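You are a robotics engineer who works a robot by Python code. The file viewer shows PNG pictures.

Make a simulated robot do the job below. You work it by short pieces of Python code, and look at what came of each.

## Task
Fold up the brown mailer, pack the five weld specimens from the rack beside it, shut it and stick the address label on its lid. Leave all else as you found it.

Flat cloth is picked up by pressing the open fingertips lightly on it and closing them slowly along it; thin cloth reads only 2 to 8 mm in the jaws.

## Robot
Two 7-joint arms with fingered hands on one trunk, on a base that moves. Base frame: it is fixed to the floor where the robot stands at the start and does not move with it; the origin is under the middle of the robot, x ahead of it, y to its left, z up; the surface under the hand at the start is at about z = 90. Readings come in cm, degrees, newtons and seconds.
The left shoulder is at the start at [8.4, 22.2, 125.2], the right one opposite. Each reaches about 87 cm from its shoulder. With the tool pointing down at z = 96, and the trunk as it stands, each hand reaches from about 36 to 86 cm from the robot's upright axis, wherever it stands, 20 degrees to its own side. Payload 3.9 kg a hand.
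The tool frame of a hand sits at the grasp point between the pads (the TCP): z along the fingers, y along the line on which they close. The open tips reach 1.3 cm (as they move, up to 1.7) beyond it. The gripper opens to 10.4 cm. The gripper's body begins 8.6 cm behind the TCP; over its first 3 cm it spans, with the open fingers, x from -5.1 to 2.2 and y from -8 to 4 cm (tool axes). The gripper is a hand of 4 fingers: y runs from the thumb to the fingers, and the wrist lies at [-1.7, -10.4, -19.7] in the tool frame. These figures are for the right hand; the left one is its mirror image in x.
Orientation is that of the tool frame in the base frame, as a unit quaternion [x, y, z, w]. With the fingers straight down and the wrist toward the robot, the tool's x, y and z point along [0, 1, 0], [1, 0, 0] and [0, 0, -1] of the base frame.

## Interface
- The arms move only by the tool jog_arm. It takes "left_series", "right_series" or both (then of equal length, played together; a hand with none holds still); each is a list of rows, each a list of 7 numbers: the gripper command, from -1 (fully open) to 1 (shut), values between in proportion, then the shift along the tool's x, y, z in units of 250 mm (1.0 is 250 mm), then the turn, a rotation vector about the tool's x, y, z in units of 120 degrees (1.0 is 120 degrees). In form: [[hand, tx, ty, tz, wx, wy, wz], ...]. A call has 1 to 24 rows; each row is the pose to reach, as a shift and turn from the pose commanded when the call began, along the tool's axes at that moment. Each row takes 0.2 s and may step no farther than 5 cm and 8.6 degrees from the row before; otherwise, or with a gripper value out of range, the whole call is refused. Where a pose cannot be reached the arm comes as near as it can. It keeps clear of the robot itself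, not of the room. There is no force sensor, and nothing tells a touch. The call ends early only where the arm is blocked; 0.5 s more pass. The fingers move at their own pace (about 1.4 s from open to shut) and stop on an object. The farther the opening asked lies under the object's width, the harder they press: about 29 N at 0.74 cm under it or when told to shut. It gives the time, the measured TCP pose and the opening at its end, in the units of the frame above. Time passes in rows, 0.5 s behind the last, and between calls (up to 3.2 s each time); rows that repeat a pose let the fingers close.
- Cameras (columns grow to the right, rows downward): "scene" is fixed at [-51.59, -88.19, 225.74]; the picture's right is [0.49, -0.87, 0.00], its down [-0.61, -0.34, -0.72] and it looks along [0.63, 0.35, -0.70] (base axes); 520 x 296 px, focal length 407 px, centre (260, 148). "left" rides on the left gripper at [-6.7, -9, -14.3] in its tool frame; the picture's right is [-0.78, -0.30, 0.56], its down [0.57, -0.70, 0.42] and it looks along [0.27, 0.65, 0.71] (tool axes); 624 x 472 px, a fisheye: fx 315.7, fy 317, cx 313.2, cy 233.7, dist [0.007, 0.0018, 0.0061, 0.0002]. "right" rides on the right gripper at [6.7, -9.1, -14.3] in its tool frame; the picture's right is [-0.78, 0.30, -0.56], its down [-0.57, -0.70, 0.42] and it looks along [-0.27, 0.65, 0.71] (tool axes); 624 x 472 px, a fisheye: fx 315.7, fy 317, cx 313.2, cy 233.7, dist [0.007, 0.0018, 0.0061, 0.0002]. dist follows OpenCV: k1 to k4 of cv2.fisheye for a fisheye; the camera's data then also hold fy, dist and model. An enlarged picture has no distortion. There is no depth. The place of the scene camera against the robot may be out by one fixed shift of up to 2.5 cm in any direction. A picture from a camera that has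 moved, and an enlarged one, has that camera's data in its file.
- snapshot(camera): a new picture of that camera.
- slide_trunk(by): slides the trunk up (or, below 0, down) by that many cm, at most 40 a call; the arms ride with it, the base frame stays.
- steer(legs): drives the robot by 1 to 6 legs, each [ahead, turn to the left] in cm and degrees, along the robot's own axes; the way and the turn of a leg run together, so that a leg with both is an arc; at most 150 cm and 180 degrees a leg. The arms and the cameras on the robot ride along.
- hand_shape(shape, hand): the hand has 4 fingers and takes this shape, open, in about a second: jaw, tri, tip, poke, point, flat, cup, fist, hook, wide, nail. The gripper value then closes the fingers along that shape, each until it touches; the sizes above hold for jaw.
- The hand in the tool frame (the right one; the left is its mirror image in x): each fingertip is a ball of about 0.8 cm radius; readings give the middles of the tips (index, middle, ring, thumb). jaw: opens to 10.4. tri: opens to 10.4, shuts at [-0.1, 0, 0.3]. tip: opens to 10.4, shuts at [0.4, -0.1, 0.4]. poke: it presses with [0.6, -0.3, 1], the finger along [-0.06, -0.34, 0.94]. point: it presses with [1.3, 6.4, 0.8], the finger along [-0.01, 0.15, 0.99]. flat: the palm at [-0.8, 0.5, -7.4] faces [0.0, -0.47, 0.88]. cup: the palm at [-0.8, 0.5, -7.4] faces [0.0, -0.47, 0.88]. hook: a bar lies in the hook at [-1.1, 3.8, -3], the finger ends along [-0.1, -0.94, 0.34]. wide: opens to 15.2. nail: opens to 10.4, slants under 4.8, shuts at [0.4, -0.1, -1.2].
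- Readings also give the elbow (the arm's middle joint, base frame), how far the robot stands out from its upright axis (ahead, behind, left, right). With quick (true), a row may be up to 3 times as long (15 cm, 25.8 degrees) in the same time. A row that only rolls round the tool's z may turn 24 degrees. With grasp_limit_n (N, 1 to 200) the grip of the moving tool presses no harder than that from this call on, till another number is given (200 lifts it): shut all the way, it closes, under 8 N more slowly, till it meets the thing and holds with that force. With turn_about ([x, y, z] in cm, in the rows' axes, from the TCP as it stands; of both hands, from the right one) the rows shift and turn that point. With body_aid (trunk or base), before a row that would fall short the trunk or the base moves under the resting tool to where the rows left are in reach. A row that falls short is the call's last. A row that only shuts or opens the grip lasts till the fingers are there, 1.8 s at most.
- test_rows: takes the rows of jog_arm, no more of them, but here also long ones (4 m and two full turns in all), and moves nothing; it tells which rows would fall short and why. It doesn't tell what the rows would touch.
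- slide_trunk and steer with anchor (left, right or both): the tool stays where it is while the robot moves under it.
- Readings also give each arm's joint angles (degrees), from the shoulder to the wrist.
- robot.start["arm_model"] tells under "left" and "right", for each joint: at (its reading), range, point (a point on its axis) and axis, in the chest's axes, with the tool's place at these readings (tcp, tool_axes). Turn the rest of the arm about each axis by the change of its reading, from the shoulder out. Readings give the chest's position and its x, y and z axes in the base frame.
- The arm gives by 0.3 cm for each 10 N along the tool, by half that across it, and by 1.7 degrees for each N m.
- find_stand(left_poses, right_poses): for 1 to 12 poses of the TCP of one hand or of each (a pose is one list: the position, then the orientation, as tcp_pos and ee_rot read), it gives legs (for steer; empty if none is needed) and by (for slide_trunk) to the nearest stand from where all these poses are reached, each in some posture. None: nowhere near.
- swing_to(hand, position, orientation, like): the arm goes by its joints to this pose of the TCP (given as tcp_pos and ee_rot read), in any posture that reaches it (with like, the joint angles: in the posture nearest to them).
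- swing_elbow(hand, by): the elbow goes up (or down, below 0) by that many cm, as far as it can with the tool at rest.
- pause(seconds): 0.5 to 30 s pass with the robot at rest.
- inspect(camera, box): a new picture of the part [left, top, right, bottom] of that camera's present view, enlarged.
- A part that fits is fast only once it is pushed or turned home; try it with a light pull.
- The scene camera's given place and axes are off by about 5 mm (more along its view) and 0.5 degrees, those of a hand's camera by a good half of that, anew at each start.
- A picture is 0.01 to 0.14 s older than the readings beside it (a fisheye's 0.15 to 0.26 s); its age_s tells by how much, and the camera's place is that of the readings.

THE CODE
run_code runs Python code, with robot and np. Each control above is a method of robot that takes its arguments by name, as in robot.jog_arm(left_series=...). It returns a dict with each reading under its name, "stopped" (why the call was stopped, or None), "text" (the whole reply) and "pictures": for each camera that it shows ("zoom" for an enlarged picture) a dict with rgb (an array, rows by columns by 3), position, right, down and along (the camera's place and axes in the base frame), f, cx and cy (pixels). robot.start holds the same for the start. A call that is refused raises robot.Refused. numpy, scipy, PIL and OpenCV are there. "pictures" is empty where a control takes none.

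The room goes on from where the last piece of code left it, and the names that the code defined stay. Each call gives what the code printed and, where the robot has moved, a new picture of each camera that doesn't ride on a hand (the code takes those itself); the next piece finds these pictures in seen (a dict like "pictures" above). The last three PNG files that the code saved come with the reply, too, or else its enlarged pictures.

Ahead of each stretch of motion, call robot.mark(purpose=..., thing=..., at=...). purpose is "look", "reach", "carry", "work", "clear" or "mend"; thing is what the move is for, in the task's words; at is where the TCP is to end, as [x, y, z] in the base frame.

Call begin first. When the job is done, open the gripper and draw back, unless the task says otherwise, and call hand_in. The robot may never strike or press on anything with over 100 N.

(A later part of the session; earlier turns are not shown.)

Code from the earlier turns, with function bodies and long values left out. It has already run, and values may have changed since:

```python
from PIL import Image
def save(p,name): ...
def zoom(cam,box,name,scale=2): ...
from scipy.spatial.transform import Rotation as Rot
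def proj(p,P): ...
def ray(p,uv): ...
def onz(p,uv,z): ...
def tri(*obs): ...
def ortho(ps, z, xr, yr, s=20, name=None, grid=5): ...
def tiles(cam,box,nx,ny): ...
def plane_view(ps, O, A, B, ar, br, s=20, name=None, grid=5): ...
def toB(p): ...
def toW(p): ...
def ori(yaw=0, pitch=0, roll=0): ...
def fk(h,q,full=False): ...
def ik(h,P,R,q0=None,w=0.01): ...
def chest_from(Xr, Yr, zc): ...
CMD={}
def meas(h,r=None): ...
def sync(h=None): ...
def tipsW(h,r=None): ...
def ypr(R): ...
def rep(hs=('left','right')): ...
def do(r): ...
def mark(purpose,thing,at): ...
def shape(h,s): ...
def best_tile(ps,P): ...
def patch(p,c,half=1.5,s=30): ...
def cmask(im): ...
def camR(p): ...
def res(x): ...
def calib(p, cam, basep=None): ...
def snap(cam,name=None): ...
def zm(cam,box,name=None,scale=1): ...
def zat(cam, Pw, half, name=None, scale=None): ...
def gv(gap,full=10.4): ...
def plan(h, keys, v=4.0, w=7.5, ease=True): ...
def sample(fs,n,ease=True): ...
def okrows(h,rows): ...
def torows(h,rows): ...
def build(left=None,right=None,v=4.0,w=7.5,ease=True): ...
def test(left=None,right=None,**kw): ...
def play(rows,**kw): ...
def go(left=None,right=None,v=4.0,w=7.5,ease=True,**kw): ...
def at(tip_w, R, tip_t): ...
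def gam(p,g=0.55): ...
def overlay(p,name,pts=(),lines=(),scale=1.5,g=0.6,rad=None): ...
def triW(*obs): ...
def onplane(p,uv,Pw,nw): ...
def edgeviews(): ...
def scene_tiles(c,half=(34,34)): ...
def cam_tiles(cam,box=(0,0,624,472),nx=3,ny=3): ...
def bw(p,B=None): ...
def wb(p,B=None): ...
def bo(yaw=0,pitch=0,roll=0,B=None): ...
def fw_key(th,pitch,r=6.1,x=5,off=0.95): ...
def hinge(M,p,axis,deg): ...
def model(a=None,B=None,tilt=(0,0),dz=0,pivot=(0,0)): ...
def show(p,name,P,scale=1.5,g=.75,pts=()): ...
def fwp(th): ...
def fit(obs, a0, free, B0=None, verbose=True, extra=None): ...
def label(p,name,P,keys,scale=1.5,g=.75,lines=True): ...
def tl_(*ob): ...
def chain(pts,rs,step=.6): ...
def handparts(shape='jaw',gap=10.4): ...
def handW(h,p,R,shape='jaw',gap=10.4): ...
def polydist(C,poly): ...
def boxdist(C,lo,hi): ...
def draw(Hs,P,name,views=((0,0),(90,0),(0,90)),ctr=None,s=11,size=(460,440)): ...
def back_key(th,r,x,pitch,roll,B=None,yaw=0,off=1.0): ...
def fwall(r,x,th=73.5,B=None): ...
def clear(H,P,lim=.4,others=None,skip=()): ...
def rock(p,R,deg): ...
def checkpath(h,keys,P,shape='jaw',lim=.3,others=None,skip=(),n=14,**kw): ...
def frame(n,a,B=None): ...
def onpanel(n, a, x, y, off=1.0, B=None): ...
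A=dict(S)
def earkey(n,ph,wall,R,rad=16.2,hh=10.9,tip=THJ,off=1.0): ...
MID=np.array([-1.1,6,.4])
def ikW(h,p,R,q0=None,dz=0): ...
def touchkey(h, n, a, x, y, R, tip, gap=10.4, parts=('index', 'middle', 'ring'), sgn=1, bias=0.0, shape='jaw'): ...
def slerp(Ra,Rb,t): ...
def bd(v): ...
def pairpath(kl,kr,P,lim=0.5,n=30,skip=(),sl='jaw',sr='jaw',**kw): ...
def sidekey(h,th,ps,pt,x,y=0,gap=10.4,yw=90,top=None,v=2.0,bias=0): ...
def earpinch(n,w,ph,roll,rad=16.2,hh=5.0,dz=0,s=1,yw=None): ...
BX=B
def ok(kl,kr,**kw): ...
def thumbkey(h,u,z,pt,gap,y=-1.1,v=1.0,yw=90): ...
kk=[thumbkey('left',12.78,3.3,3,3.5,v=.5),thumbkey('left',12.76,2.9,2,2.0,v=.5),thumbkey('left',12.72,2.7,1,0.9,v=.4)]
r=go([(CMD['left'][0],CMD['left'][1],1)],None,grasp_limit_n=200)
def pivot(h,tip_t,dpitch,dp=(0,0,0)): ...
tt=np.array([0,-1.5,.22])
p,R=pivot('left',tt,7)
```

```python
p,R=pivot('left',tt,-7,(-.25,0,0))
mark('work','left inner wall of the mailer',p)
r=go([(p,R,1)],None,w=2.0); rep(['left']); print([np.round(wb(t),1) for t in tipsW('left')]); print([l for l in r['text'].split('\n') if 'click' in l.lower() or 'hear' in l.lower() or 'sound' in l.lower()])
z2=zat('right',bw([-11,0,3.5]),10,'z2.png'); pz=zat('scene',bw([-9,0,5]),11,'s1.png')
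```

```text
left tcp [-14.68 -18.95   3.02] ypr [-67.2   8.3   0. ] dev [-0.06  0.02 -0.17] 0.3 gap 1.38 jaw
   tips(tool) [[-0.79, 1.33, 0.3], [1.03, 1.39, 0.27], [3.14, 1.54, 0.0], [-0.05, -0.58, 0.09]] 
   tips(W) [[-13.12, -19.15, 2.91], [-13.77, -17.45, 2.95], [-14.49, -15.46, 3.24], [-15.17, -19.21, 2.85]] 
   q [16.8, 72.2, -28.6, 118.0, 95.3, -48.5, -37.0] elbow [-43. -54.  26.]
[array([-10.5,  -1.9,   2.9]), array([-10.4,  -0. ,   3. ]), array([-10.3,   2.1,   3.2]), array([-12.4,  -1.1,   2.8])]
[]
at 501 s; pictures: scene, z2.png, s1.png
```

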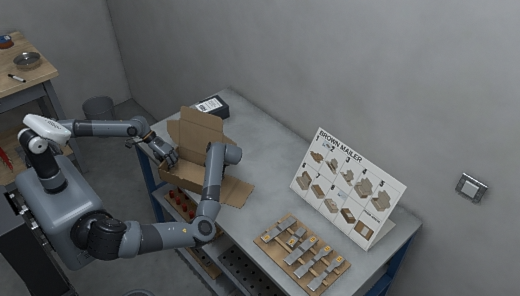

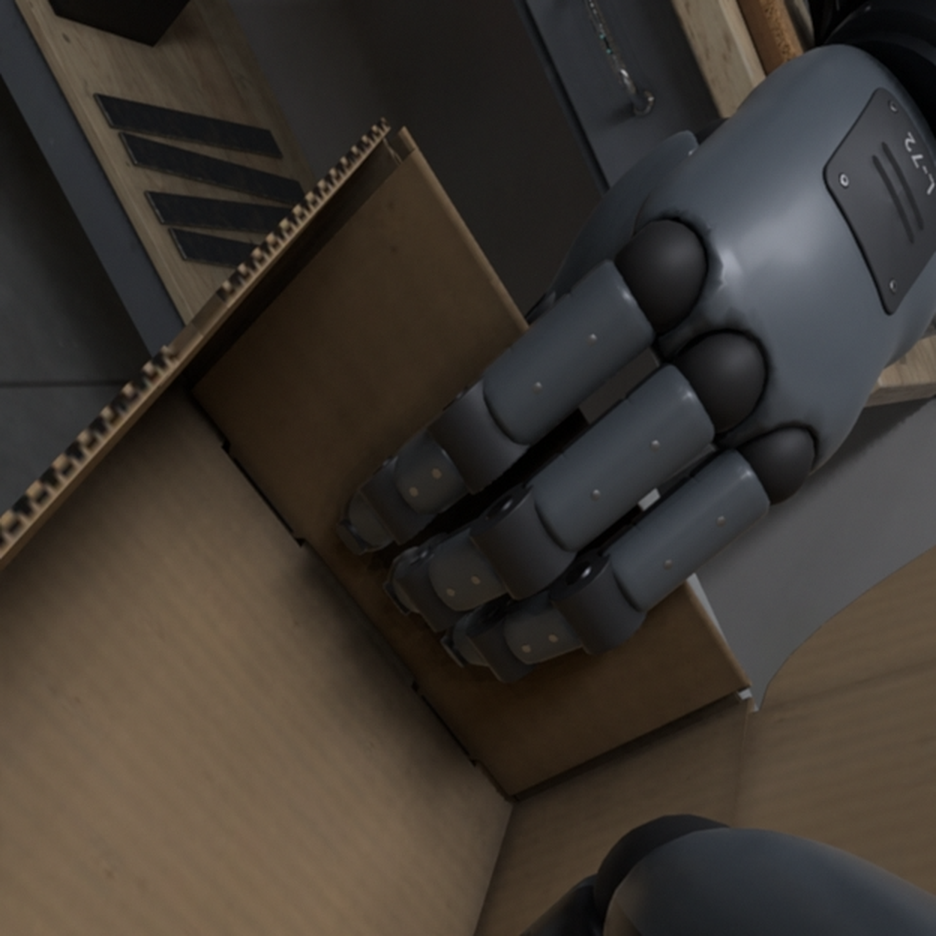

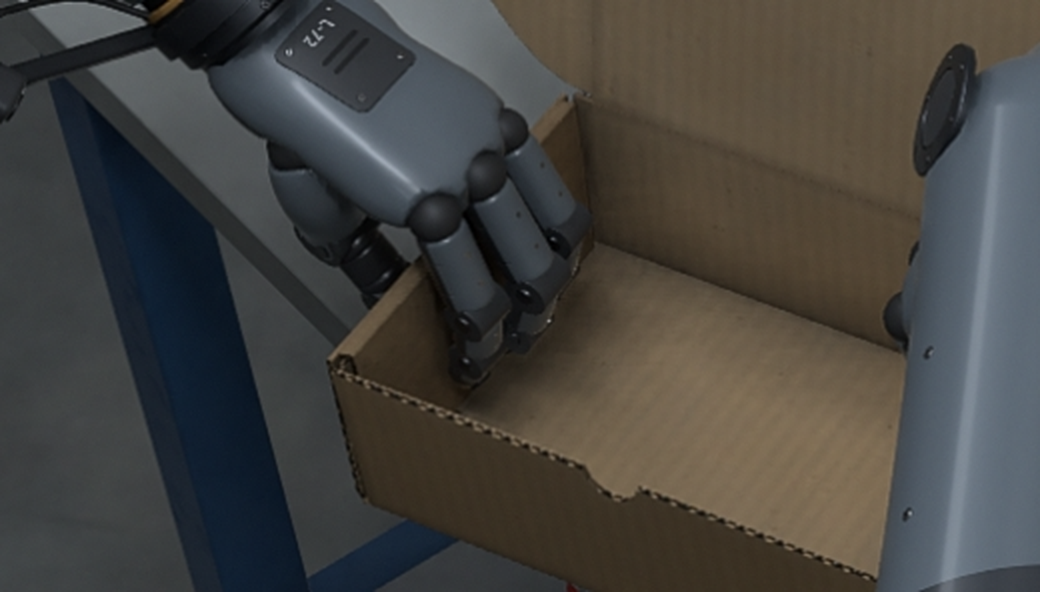

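```python
print(r['text'])
z1=zat('right',bw([-11,-4,0.2]),3,'z1.png'); z2=zat('right',bw([-11,4,0.2]),3,'z2.png'); z3=zat('left',bw([-11.5,-7.2,7.5]),2.5,'z3.png')
```

```text
clock: 501.3
left_tcp_pos: [37.79, 8.98, 93.02]
left_ee_rot: [0.997, 0.036, 0.003, 0.072]
left_finger_gap: 1.38
left_shape: jaw
left_fingertips: [[-0.79, 1.33, 0.3], [1.03, 1.39, 0.27], [3.14, 1.54, 0.0], [-0.05, -0.58, 0.09]]
left_joint angles: [16.8, 72.2, -28.6, 118.0, 95.3, -48.5, -37.0]
left_elbow: [14.03, 46.92, 116.08]
right_tcp_pos: [43.28, -13.99, 95.1]
right_ee_rot: [-0.003, 0.993, -0.001, 0.121]
right_finger_gap: 0.33
right_shape: jaw
right_fingertips: [[0.63, 0.64, 0.26], [-1.07, 0.77, 0.41], [-2.98, 0.79, 0.06], [0.07, -0.85, 0.23]]
right_joint angles: [55.2, 26.9, -42.9, 76.9, 84.1, -73.8, -69.3]
right_elbow: [5.76, -32.85, 112.69]
left joints allow a turn about the tool's z of: [170.0, -130.0]
trunk travel left (down, up): [-70.0, 24.0]
robot x, y, heading: [-16.28, 5.47, -18.9]
stands out: [68.0, 23.5, 56.5, 37.1]
chest position: [-16.35, 5.67, 124.8]
chest axes: [[0.9458, -0.3249, 0.0002], [0.3249, 0.9458, -0.0002], [-0.0001, 0.0002, 1.0]]
at 501 s; pictures: z1.png, z2.png, z3.png
```

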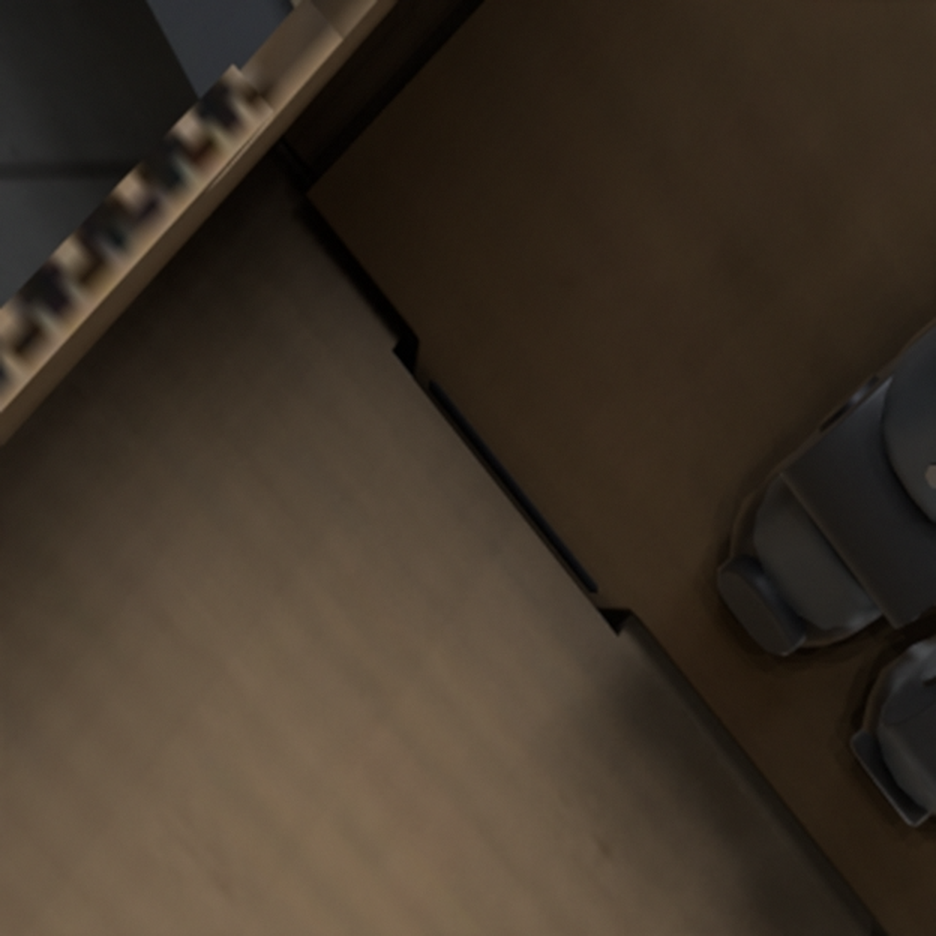

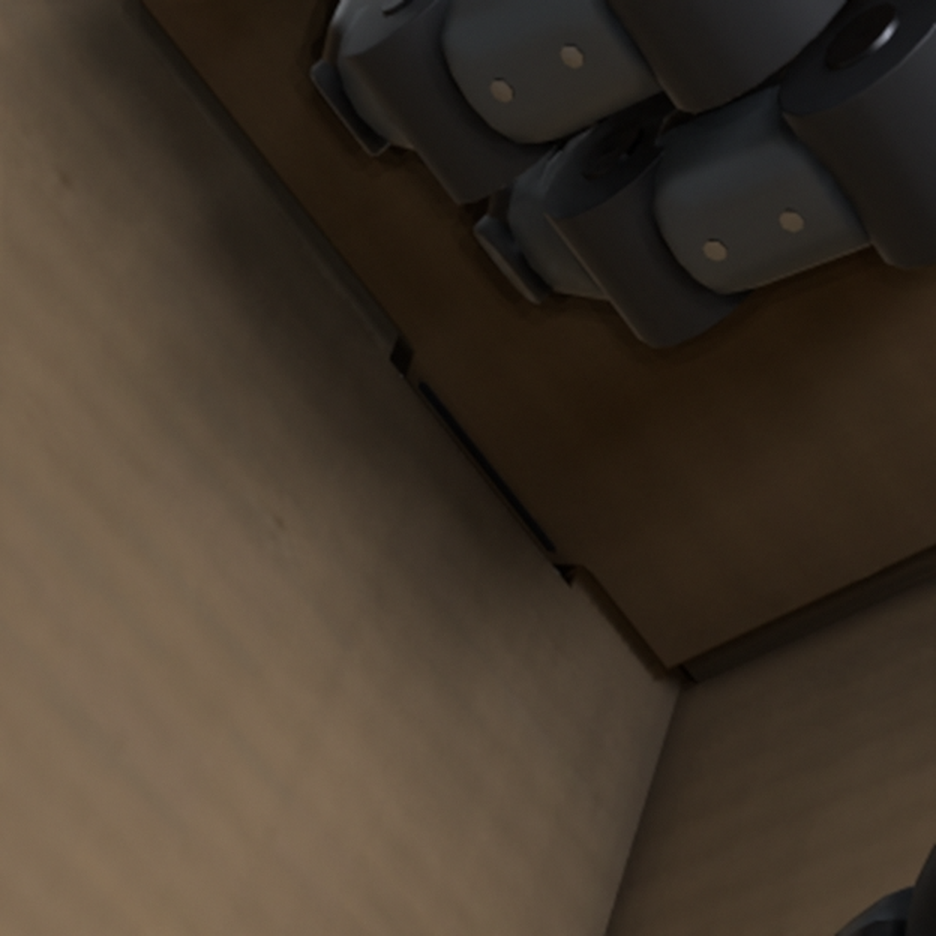

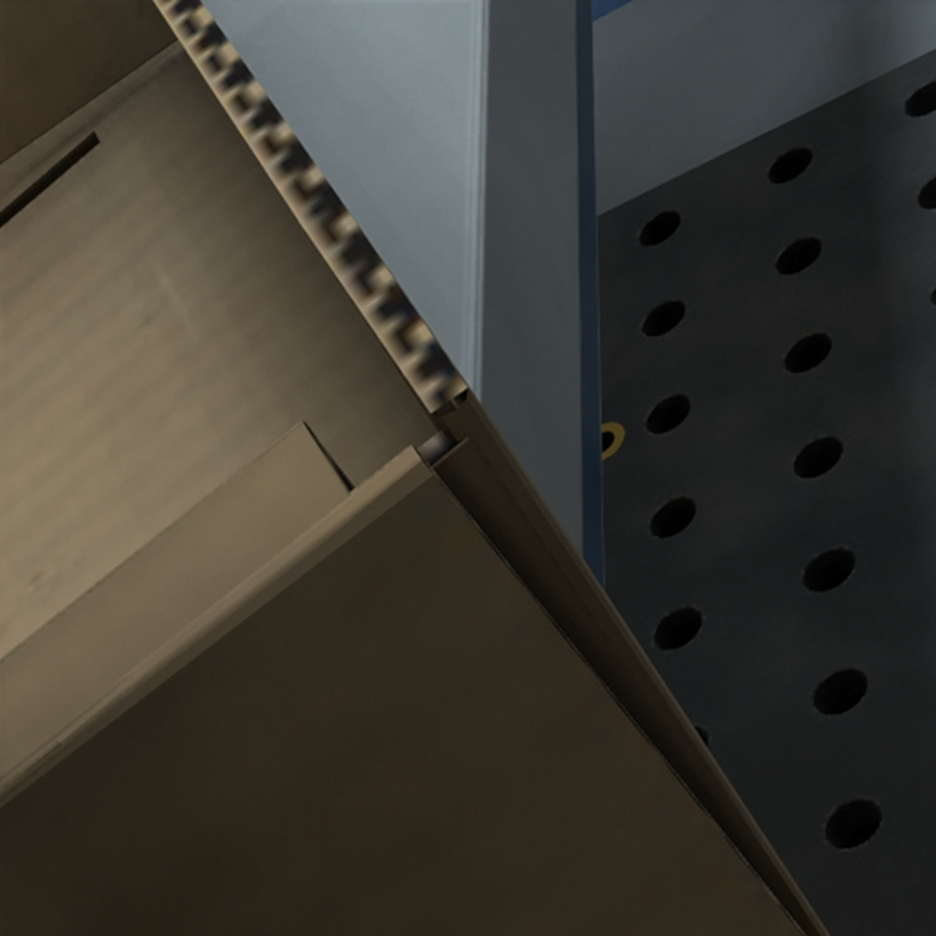

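```python
KNOWN=set(k.split(':')[0] for k in r['text'].split('\n'))
def news(r): 
    x=[l for l in r['text'].split('\n') if l.split(':')[0] not in KNOWN and 'allow a turn' not in l]
    if x: print('NEWS',x)
_do=do
def do(r):
    news(r); return _do(r)
tt=np.array([0,-.6,.1]); p,R=pivot('left',tt,11,(0,0,-.25))
r=go([(p,R,1)],None,w=3.0); rep(['left']); print([np.round(wb(t),1) for t in tipsW('left')])
z1=zat('right',bw([-11,-4,0.2]),3,'z1.png'); z2=zat('right',bw([-11,4,0.2]),3,'z2.png'); z3=zat('right',bw([-11.5,-7.2,7.5]),2.5,'z3.png')
```

```text
left tcp [-14.78 -18.8    2.86] ypr [-67.1  -2.7   0.2] dev [-0.18  0.16  0.04] 0.3 gap 1.29 jaw
   tips(tool) [[-0.81, 1.33, 0.33], [1.03, 1.39, 0.27], [3.13, 1.53, -0.02], [0.01, -0.7, 0.02]] 
   tips(W) [[-13.25, -19.04, 2.46], [-13.91, -17.32, 2.53], [-14.59, -15.33, 2.82], [-15.43, -19.07, 2.87]] 
   q [25.0, 70.8, -35.8, 118.4, 84.9, -56.8, -25.9] elbow [-42. -51.  26.]
[array([-10.5,  -1.7,   2.5]), array([-10.5,   0.1,   2.5]), array([-10.3,   2.2,   2.8]), array([-12.6,  -0.9,   2.9])]
at 503 s; pictures: scene, z1.png, z2.png, z3.png
```

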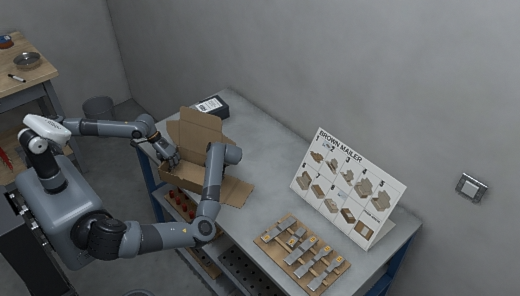

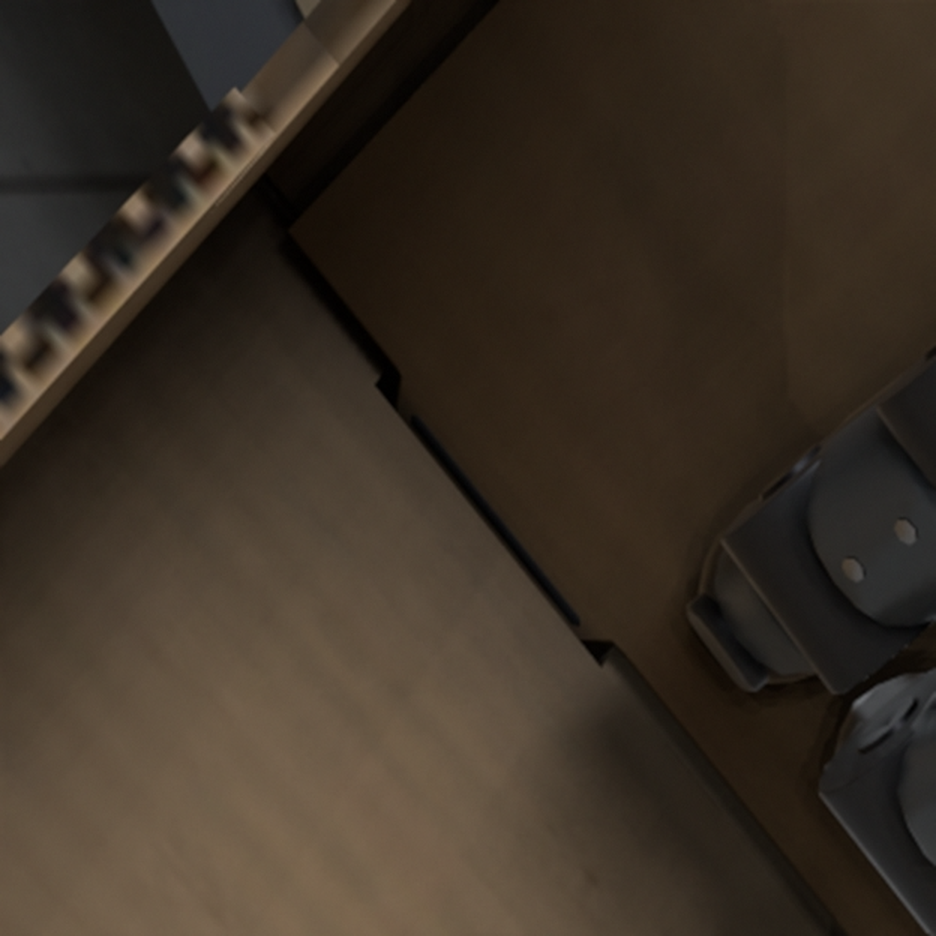

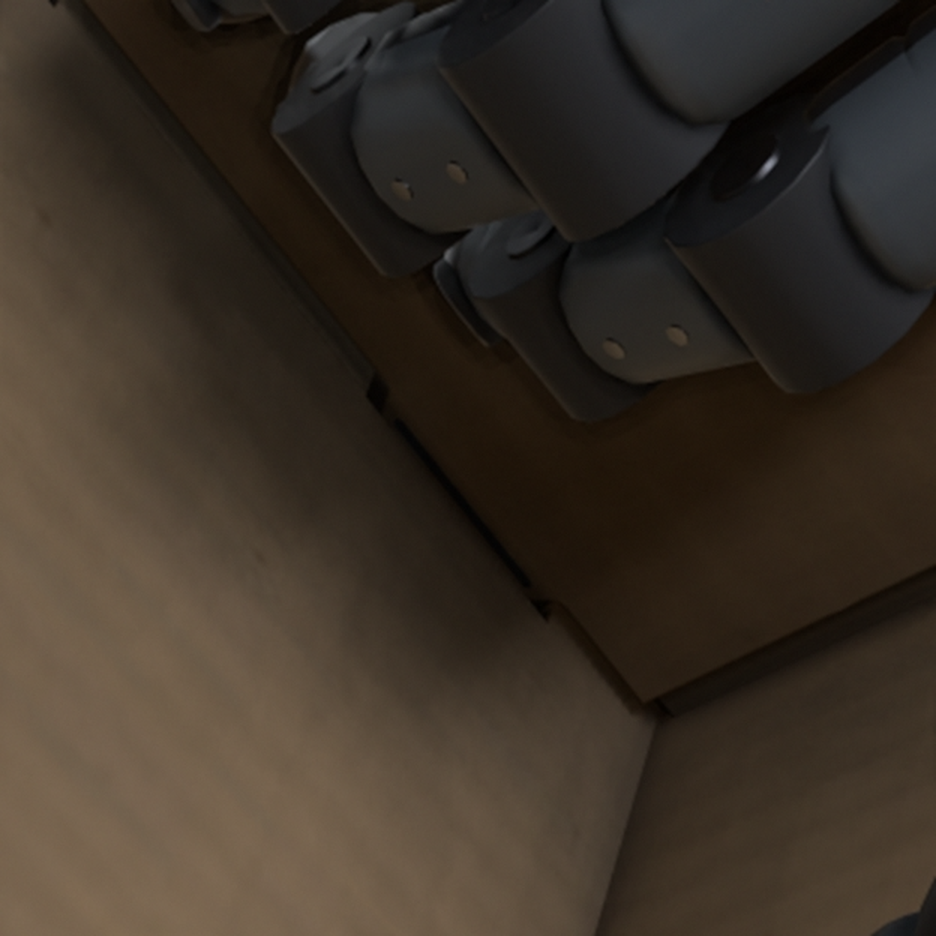

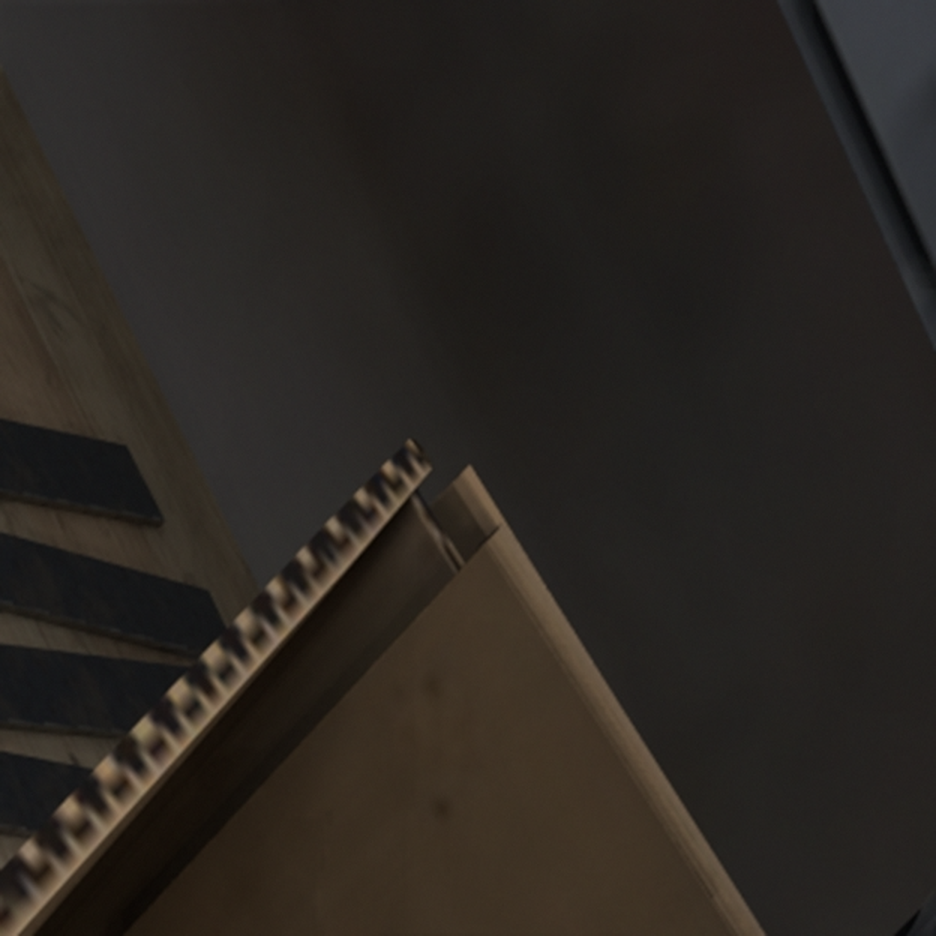

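```python
def enh(p,name,scale=1.5,lo=1,hi=99):
    a=np.asarray(p['rgb']).astype(float); l,h=np.percentile(a,lo),np.percentile(a,hi); a=(np.clip((a-l)/(h-l),0,1)**.7*255).astype(np.uint8)
    im=Image.fromarray(a); im.resize((int(im.width*scale),int(im.height*scale)),Image.LANCZOS).save(name)
z1=zat('right',bw([-11.1,-4.4,0.2]),2.0); enh(z1,'z1.png'); z2=zat('right',bw([-11.1,3.6,0.2]),2.0); enh(z2,'z2.png')
z3=zat('scene',bw([-11.5,-7.2,7.3]),2.5); enh(z3,'z3.png',2)
```

```text
at 503 s; pictures: z1.png, z2.png, z3.png
```

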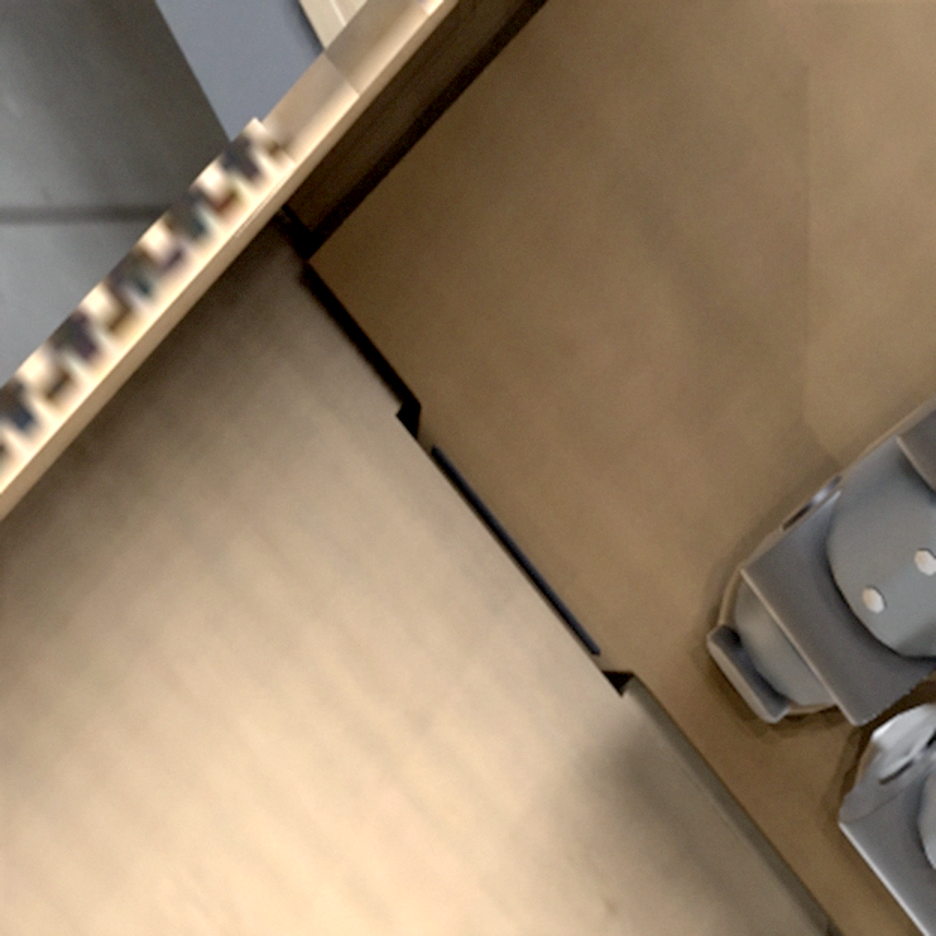

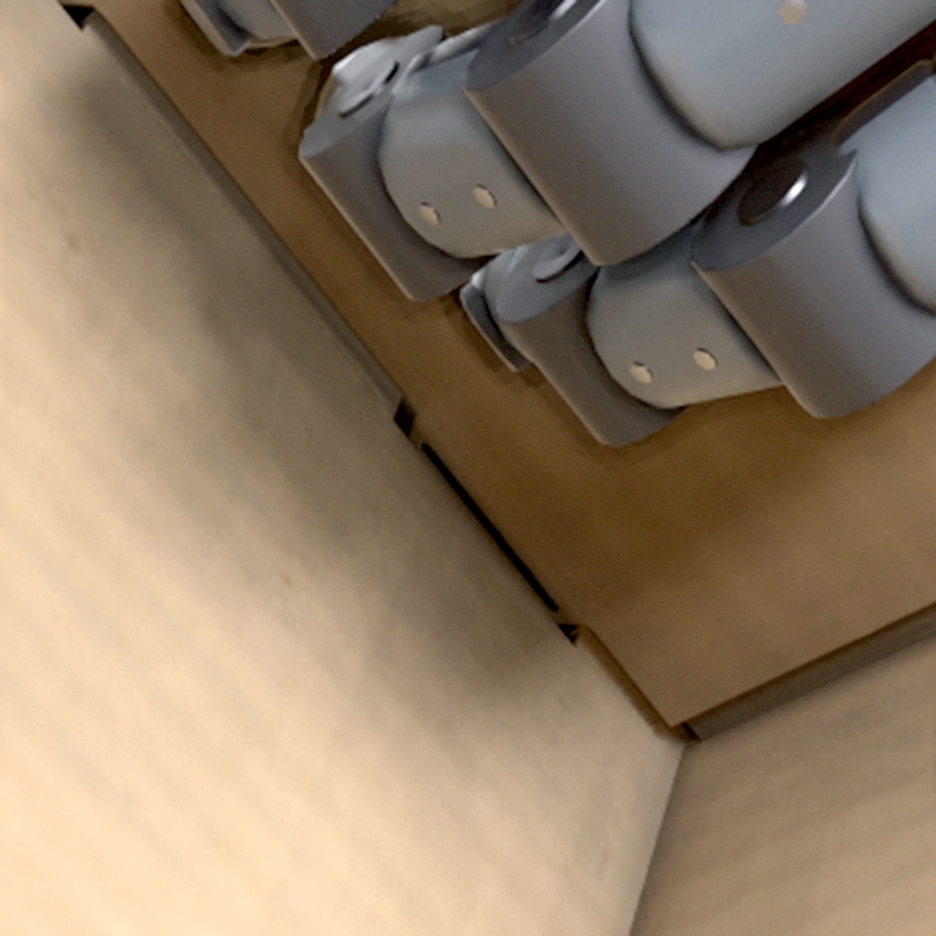

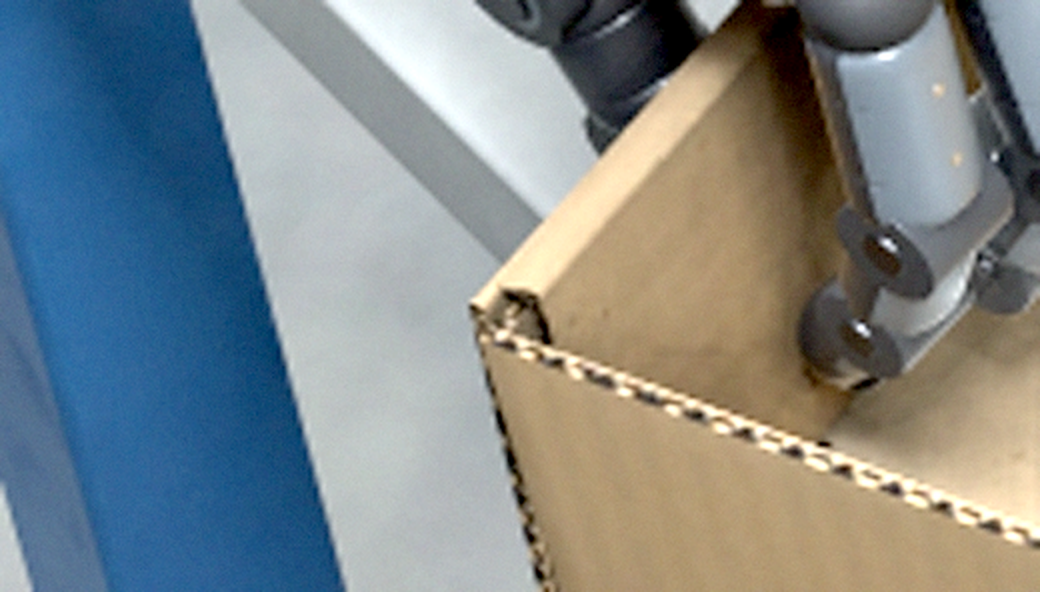

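```python
pl=snap('left'); pr=snap('right'); overlay(pl,'l0.png',(),[],1.5,.75); overlay(pr,'r0.png',(),[],1.5,.75); pz=zat('scene',bw([6,0,6]),20,'s1.png')
for c,yw in [((0,-14.5),-18),((3,-14.5),-18),((-3,-14.5),-18),((0,-15.5),-14)]:
    Bn={'c':np.array([*c,0.]),'yaw':yw}; Rz=Rot.from_euler('z',yw-BX['yaw'],degrees=True).as_matrix()
    p=Bn['c']+Rz@(CMD['left'][0]-BX['c']); R=Rz@CMD['left'][1]; print(c,yw,np.round(p,1),[np.round(x) for x in ikW('left',p,R)])
```

```text
(0, -14.5) -18 [-11.5 -11.9   2.8] [array([ 56.,  55., -57.,  84., 109., -77., -75.]), np.float64(0.0), np.float64(38.0)]
(3, -14.5) -18 [ -8.5 -11.9   2.8] [array([ 57.,  52., -57.,  85., 107., -75., -71.]), np.float64(0.0), np.float64(40.0)]
(-3, -14.5) -18 [-14.5 -11.9   2.8] [array([ 56.,  57., -56.,  83., 111., -78., -78.]), np.float64(0.0), np.float64(37.0)]
(0, -15.5) -14 [-11.7 -13.7   2.8] [array([ 52.,  58., -54.,  92., 107., -74., -69.]), np.float64(0.0), np.float64(41.0)]
at 503 s; pictures: l0.png, r0.png, s1.png
```

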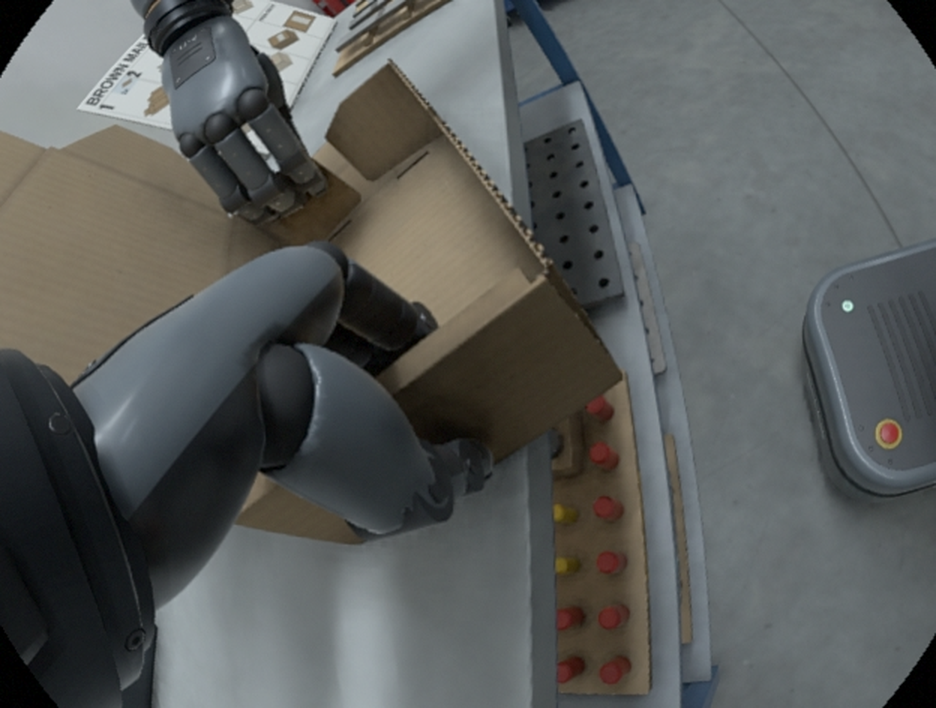

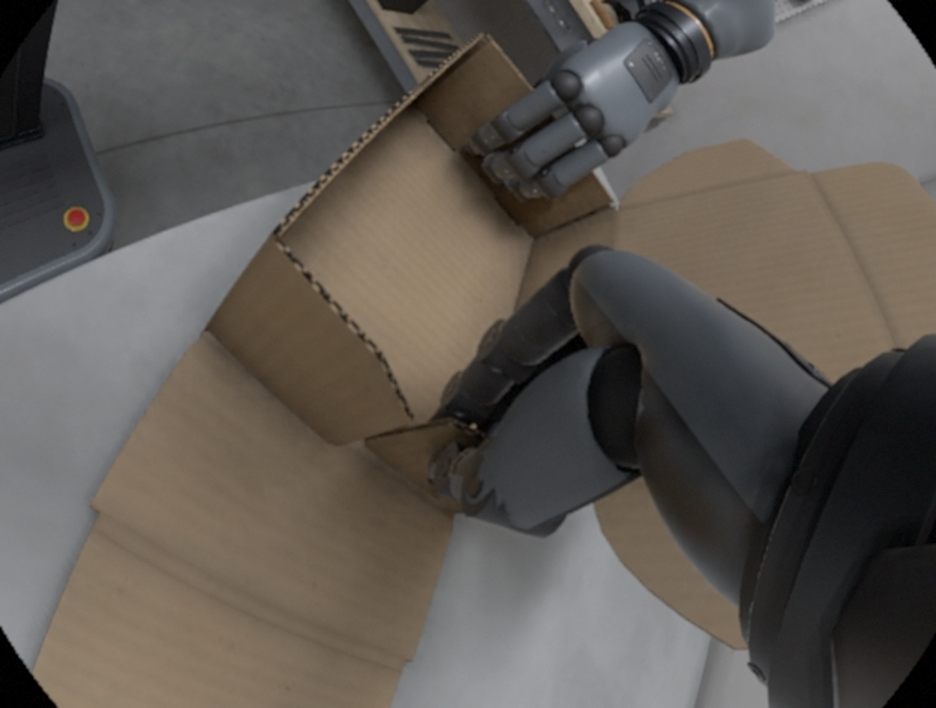

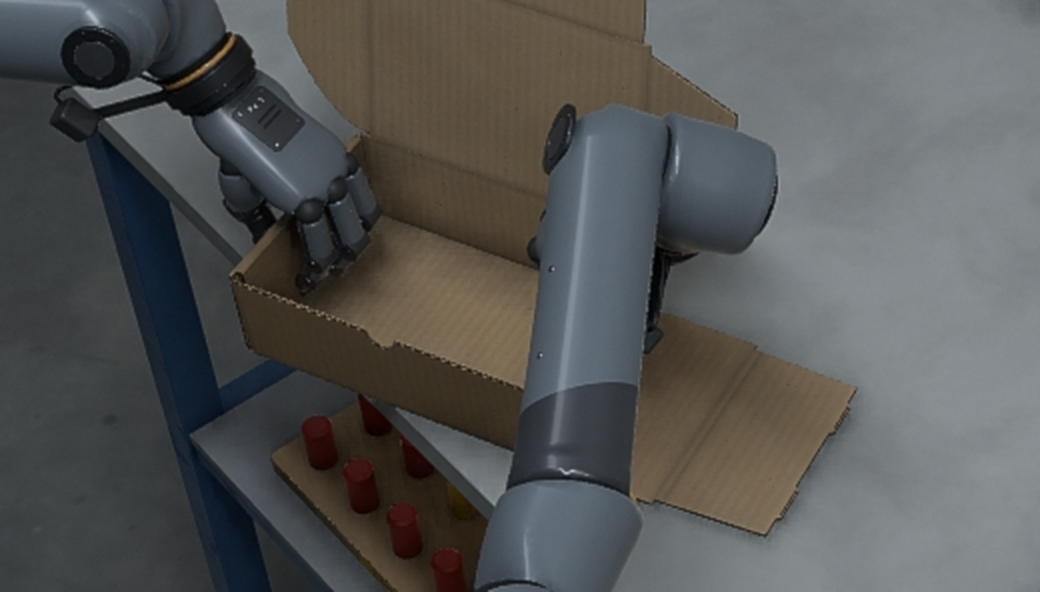

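```python
A.update(topL=90,inL=90,sideL=90)
obs=[(pl,1.5,'sideL',0,(622,378)),(pl,1.5,'sideL',3,(362,542)),(pl,1.5,'front',2,(389,62)),(pl,1.5,'feR',3,(326,137)),(pl,1.5,'dustR',5,(118,125)),
(pr,1.5,'front',3,(483,34)),(pr,1.5,'front',2,(276,235)),(pr,1.5,'front',1,(208,330)),(pr,1.5,'feR',3,(411,415)),(pr,1.5,'dustL',5,(747,140)),(pr,1.5,'sideR',1,(91,507)),(pr,1.5,'sideR',2,(411,660)),(pr,1.5,'back',3,(617,207)),
(pz,2,'front',3,(234,280)),(pz,2,'inR',1,(768,535)),(pz,2,'inR',2,(856,388)),(pz,2,'front',0,(249,348)),(pz,2,'sideR',2,(757,346))]
S,B,P=fit(obs,A,['cx','cy','yaw','back','lid','front','feR']); BX=B; A.update({k:S[k] for k in('back','lid','front','feR')})
pL0,RL0=CMD['left']; pR0,RR0=CMD['right']
kl=[(pL0+[0,0,-.65],RL0,1,.25)]; kr=[(pR0+[0,0,.3],RR0,gv(3)),(pR0+bd([.3,-.8,4.6]),slerp(RR0,bo(80,5,0),.3),gv(5))]
pairpath(None,kr,model(A),lim=.4,n=10)
mark('work','left inner wall of the mailer',kl[0][0]); go(kl,kr); rep()
z1=zat('right',bw([-11.1,0,0.2]),6.0); enh(z1,'z1.png')
```

```text
{'cx': -4.22, 'cy': -13.26, 'yaw': 23.12, 'back': 86.0, 'lid': -6.43, 'front': 87.64, 'feR': 82.73} res [0.36 0.02 0.25 0.06 0.19 0.19 0.17 0.11 0.15 0.33 0.21 0.18 0.17 0.1
 0.07 0.15 0.48 0.11]
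  t=0.00 L [-11.8  -1.2   2.8]  | R [11.6  2.4  5.2] index-beR -0.0; middle-beR -0.2; ring-beR -0.3; thumb-beR -0.0
  t=0.11 L [-11.8  -1.2   2.8]  | R [11.6  2.4  5.2] index-beR 0.2; middle-beR 0.1; ring-beR -0.0; thumb-beR 0.2
  t=0.22 L [-11.8  -1.2   2.8]  | R [11.6  2.4  5.2] ring-beR 0.3
left tcp [-14.57 -18.83   2.83] ypr [-67.1  -2.6   0.3] dev [0.03 0.13 0.66] 0.5 gap 1.2 jaw
   tips(tool) [[-0.81, 1.33, 0.33], [1.06, 1.28, 0.21], [3.14, 1.38, -0.1], [0.01, -0.7, 0.02]] 
   tips(W) [[-13.04, -19.06, 2.43], [-13.81, -17.36, 2.57], [-14.52, -15.4, 2.88], [-15.22, -19.09, 2.84]] 
   q [24.9, 70.6, -35.8, 118.2, 84.6, -56.5, -26.1] elbow [-42. -51.  27.]
right tcp [ 5.91 -7.32  9.73] ypr [107.2   1.5 -10. ] dev [-0.14 -0.23 -0.04] 0.2 gap 4.03 jaw
   tips(tool) [[0.97, 3.0, 0.4], [-1.18, 3.12, 0.53], [-3.17, 3.14, 0.02], [0.07, -3.29, 0.32]] 
   tips(W) [[3.3, -9.06, 9.25], [2.56, -7.05, 9.49], [2.0, -5.26, 10.34], [9.05, -6.37, 9.32]] 
   q [57.9, 28.4, -39.8, 78.2, 87.5, -79.2, -63.5] elbow [ 35. -35.  24.]
at 504 s; pictures: scene, z1.png
```

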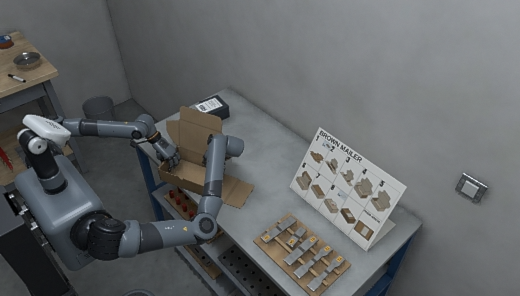

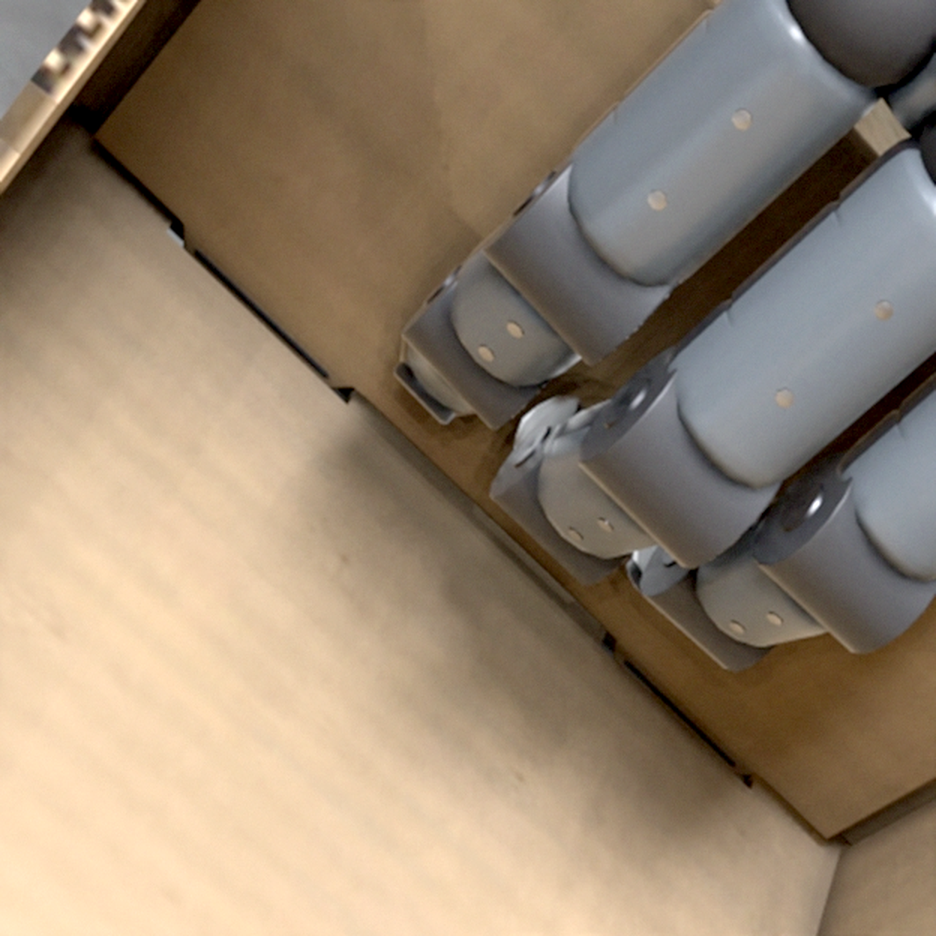

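```python
B0=dict(BX); Bn={'c':np.array([0,-14.5,0.]),'yaw':-18}
def carry(h,p0,R0_,Ba,Bb):
    Rz=Rot.from_euler('z',Bb['yaw']-Ba['yaw'],degrees=True).as_matrix(); return Bb['c']+Rz@(p0-Ba['c']),Rz@R0_
def boxfrom(p,R,p0,R0_,Ba):
    d=Rot.from_matrix(R@R0_.T).as_euler('zyx',degrees=True)[0]; Rz=Rot.from_euler('z',d,degrees=True).as_matrix(); c=p+Rz@(Ba['c']-p0); c[2]=0
    return {'c':c,'yaw':Ba['yaw']+d}
pT,RT=carry('left',pL0,RL0,B0,Bn)
kl=[(pL0+[0,0,.03],RL0,1,1.0),(pT+[0,0,.03],RT,1)]
def bwn(v,B): return B['c']+Rot.from_euler('z',B['yaw'],degrees=True).as_matrix()@np.array(v,float)
Ra=bo(80,14,0,B={'yaw':6}); Rb=bo(80,30,0,B={'yaw':-10}); Rc=bo(80,40,0,B=Bn)
kr=[(np.array([14,-17,11.]),Ra,gv(8)),(at(np.array([24,-25,7.5]),Rb,MID),Rb,-1),(at(bwn([31,-3.2,2.0],Bn),Rc,MID),Rc,-1)]
fl=plan('left',kl,w=5)[0]; fr=plan('right',kr,w=5)[0]; Aq=dict(A,back=83,beR=80)
for t in np.linspace(0,1,16):
    p,R,g=fl(t); Bt=boxfrom(p,R,pL0,RL0,B0); p2,R2_,g2=fr(t); s=clear(handW('right',p2,R2_,'jaw',(1-g2)/2*10.4),model(Aq,Bt),1.5)
    print('%.2f'%t,np.round(Bt['c'][:2],1),round(Bt['yaw']),s)
ok(kl,kr,w=5)
```

```text
0.00 [ -4.2 -13.3] 23 
0.07 [ -4.2 -13.3] 23 
0.13 [ -4.  -13.7] 21 
0.20 [ -3.7 -14.1] 18 
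0.27 [ -3.4 -14.5] 15 
0.33 [ -3.  -14.9] 12 
0.40 [ -2.7 -15.1] 9 
0.47 [ -2.4 -15.3] 6 
0.53 [ -2.1 -15.4] 3 
0.60 [ -1.8 -15.5] 0 
0.67 [ -1.5 -15.5] -3 
0.73 [ -1.2 -15.4] -6 
0.80 [ -0.9 -15.3] -9 
0.87 [ -0.6 -15.1] -12 
0.93 [ -0.3 -14.8] -15 
1.00 [  0.  -14.5] -18
at 504 s; pictures: scene
```

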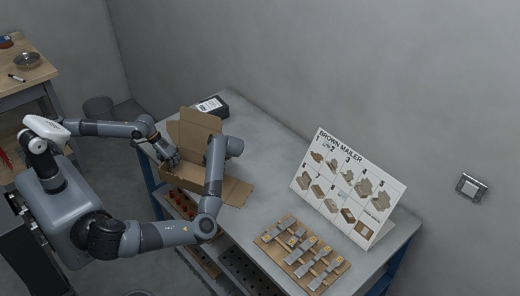

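```python
mark('carry','mailer, turned so that its right flap overhangs',pT); go(kl,kr,w=4.5); rep()
BX=Bn; A.update(back=83,beR=80)
P=model(A); pl=snap('left'); pr=snap('right'); show(pl,'l0.png',P); show(pr,'r0.png',P); pz=zat('scene',bw([8,0,6]),22); show(pz,'s1.png',P,2)
```

```text
left tcp [-11.61 -11.88   2.89] ypr [-108.    -2.9    0.3] dev [-0.04  0.08  0.04] 0.3 gap 1.18 jaw
   tips(tool) [[-0.81, 1.33, 0.33], [1.1, 1.16, 0.19], [3.13, 1.3, -0.14], [-0.15, -0.67, 0.08]] 
   tips(W) [[-10.61, -13.06, 2.49], [-10.18, -11.19, 2.65], [-9.4, -9.31, 2.98], [-12.3, -11.82, 2.84]] 
   q [48.2, 49.6, -43.4, 85.0, 99.5, -83.7, -72.8] elbow [-34. -40.  25.]
right tcp [ 32.15 -30.71  -1.55] ypr [62.1 39.9 -0. ] dev [-0.12 -0.34  0.  ] 0.1 gap 10.13 jaw
   tips(tool) [[1.17, 5.96, 0.33], [-1.11, 6.02, 0.43], [-3.46, 5.97, 0.04], [-0.01, -6.02, 0.04]] 
   tips(W) [[27.37, -29.5, 2.02], [28.34, -27.43, 1.98], [29.7, -25.49, 2.25], [36.21, -32.85, -5.44]] 
   q [-27.2, 39.8, 12.6, 114.3, 118.2, -64.7, -83.2] elbow [ 47. -73.  15.]
at 509 s; pictures: scene, l0.png, r0.png, s1.png
```

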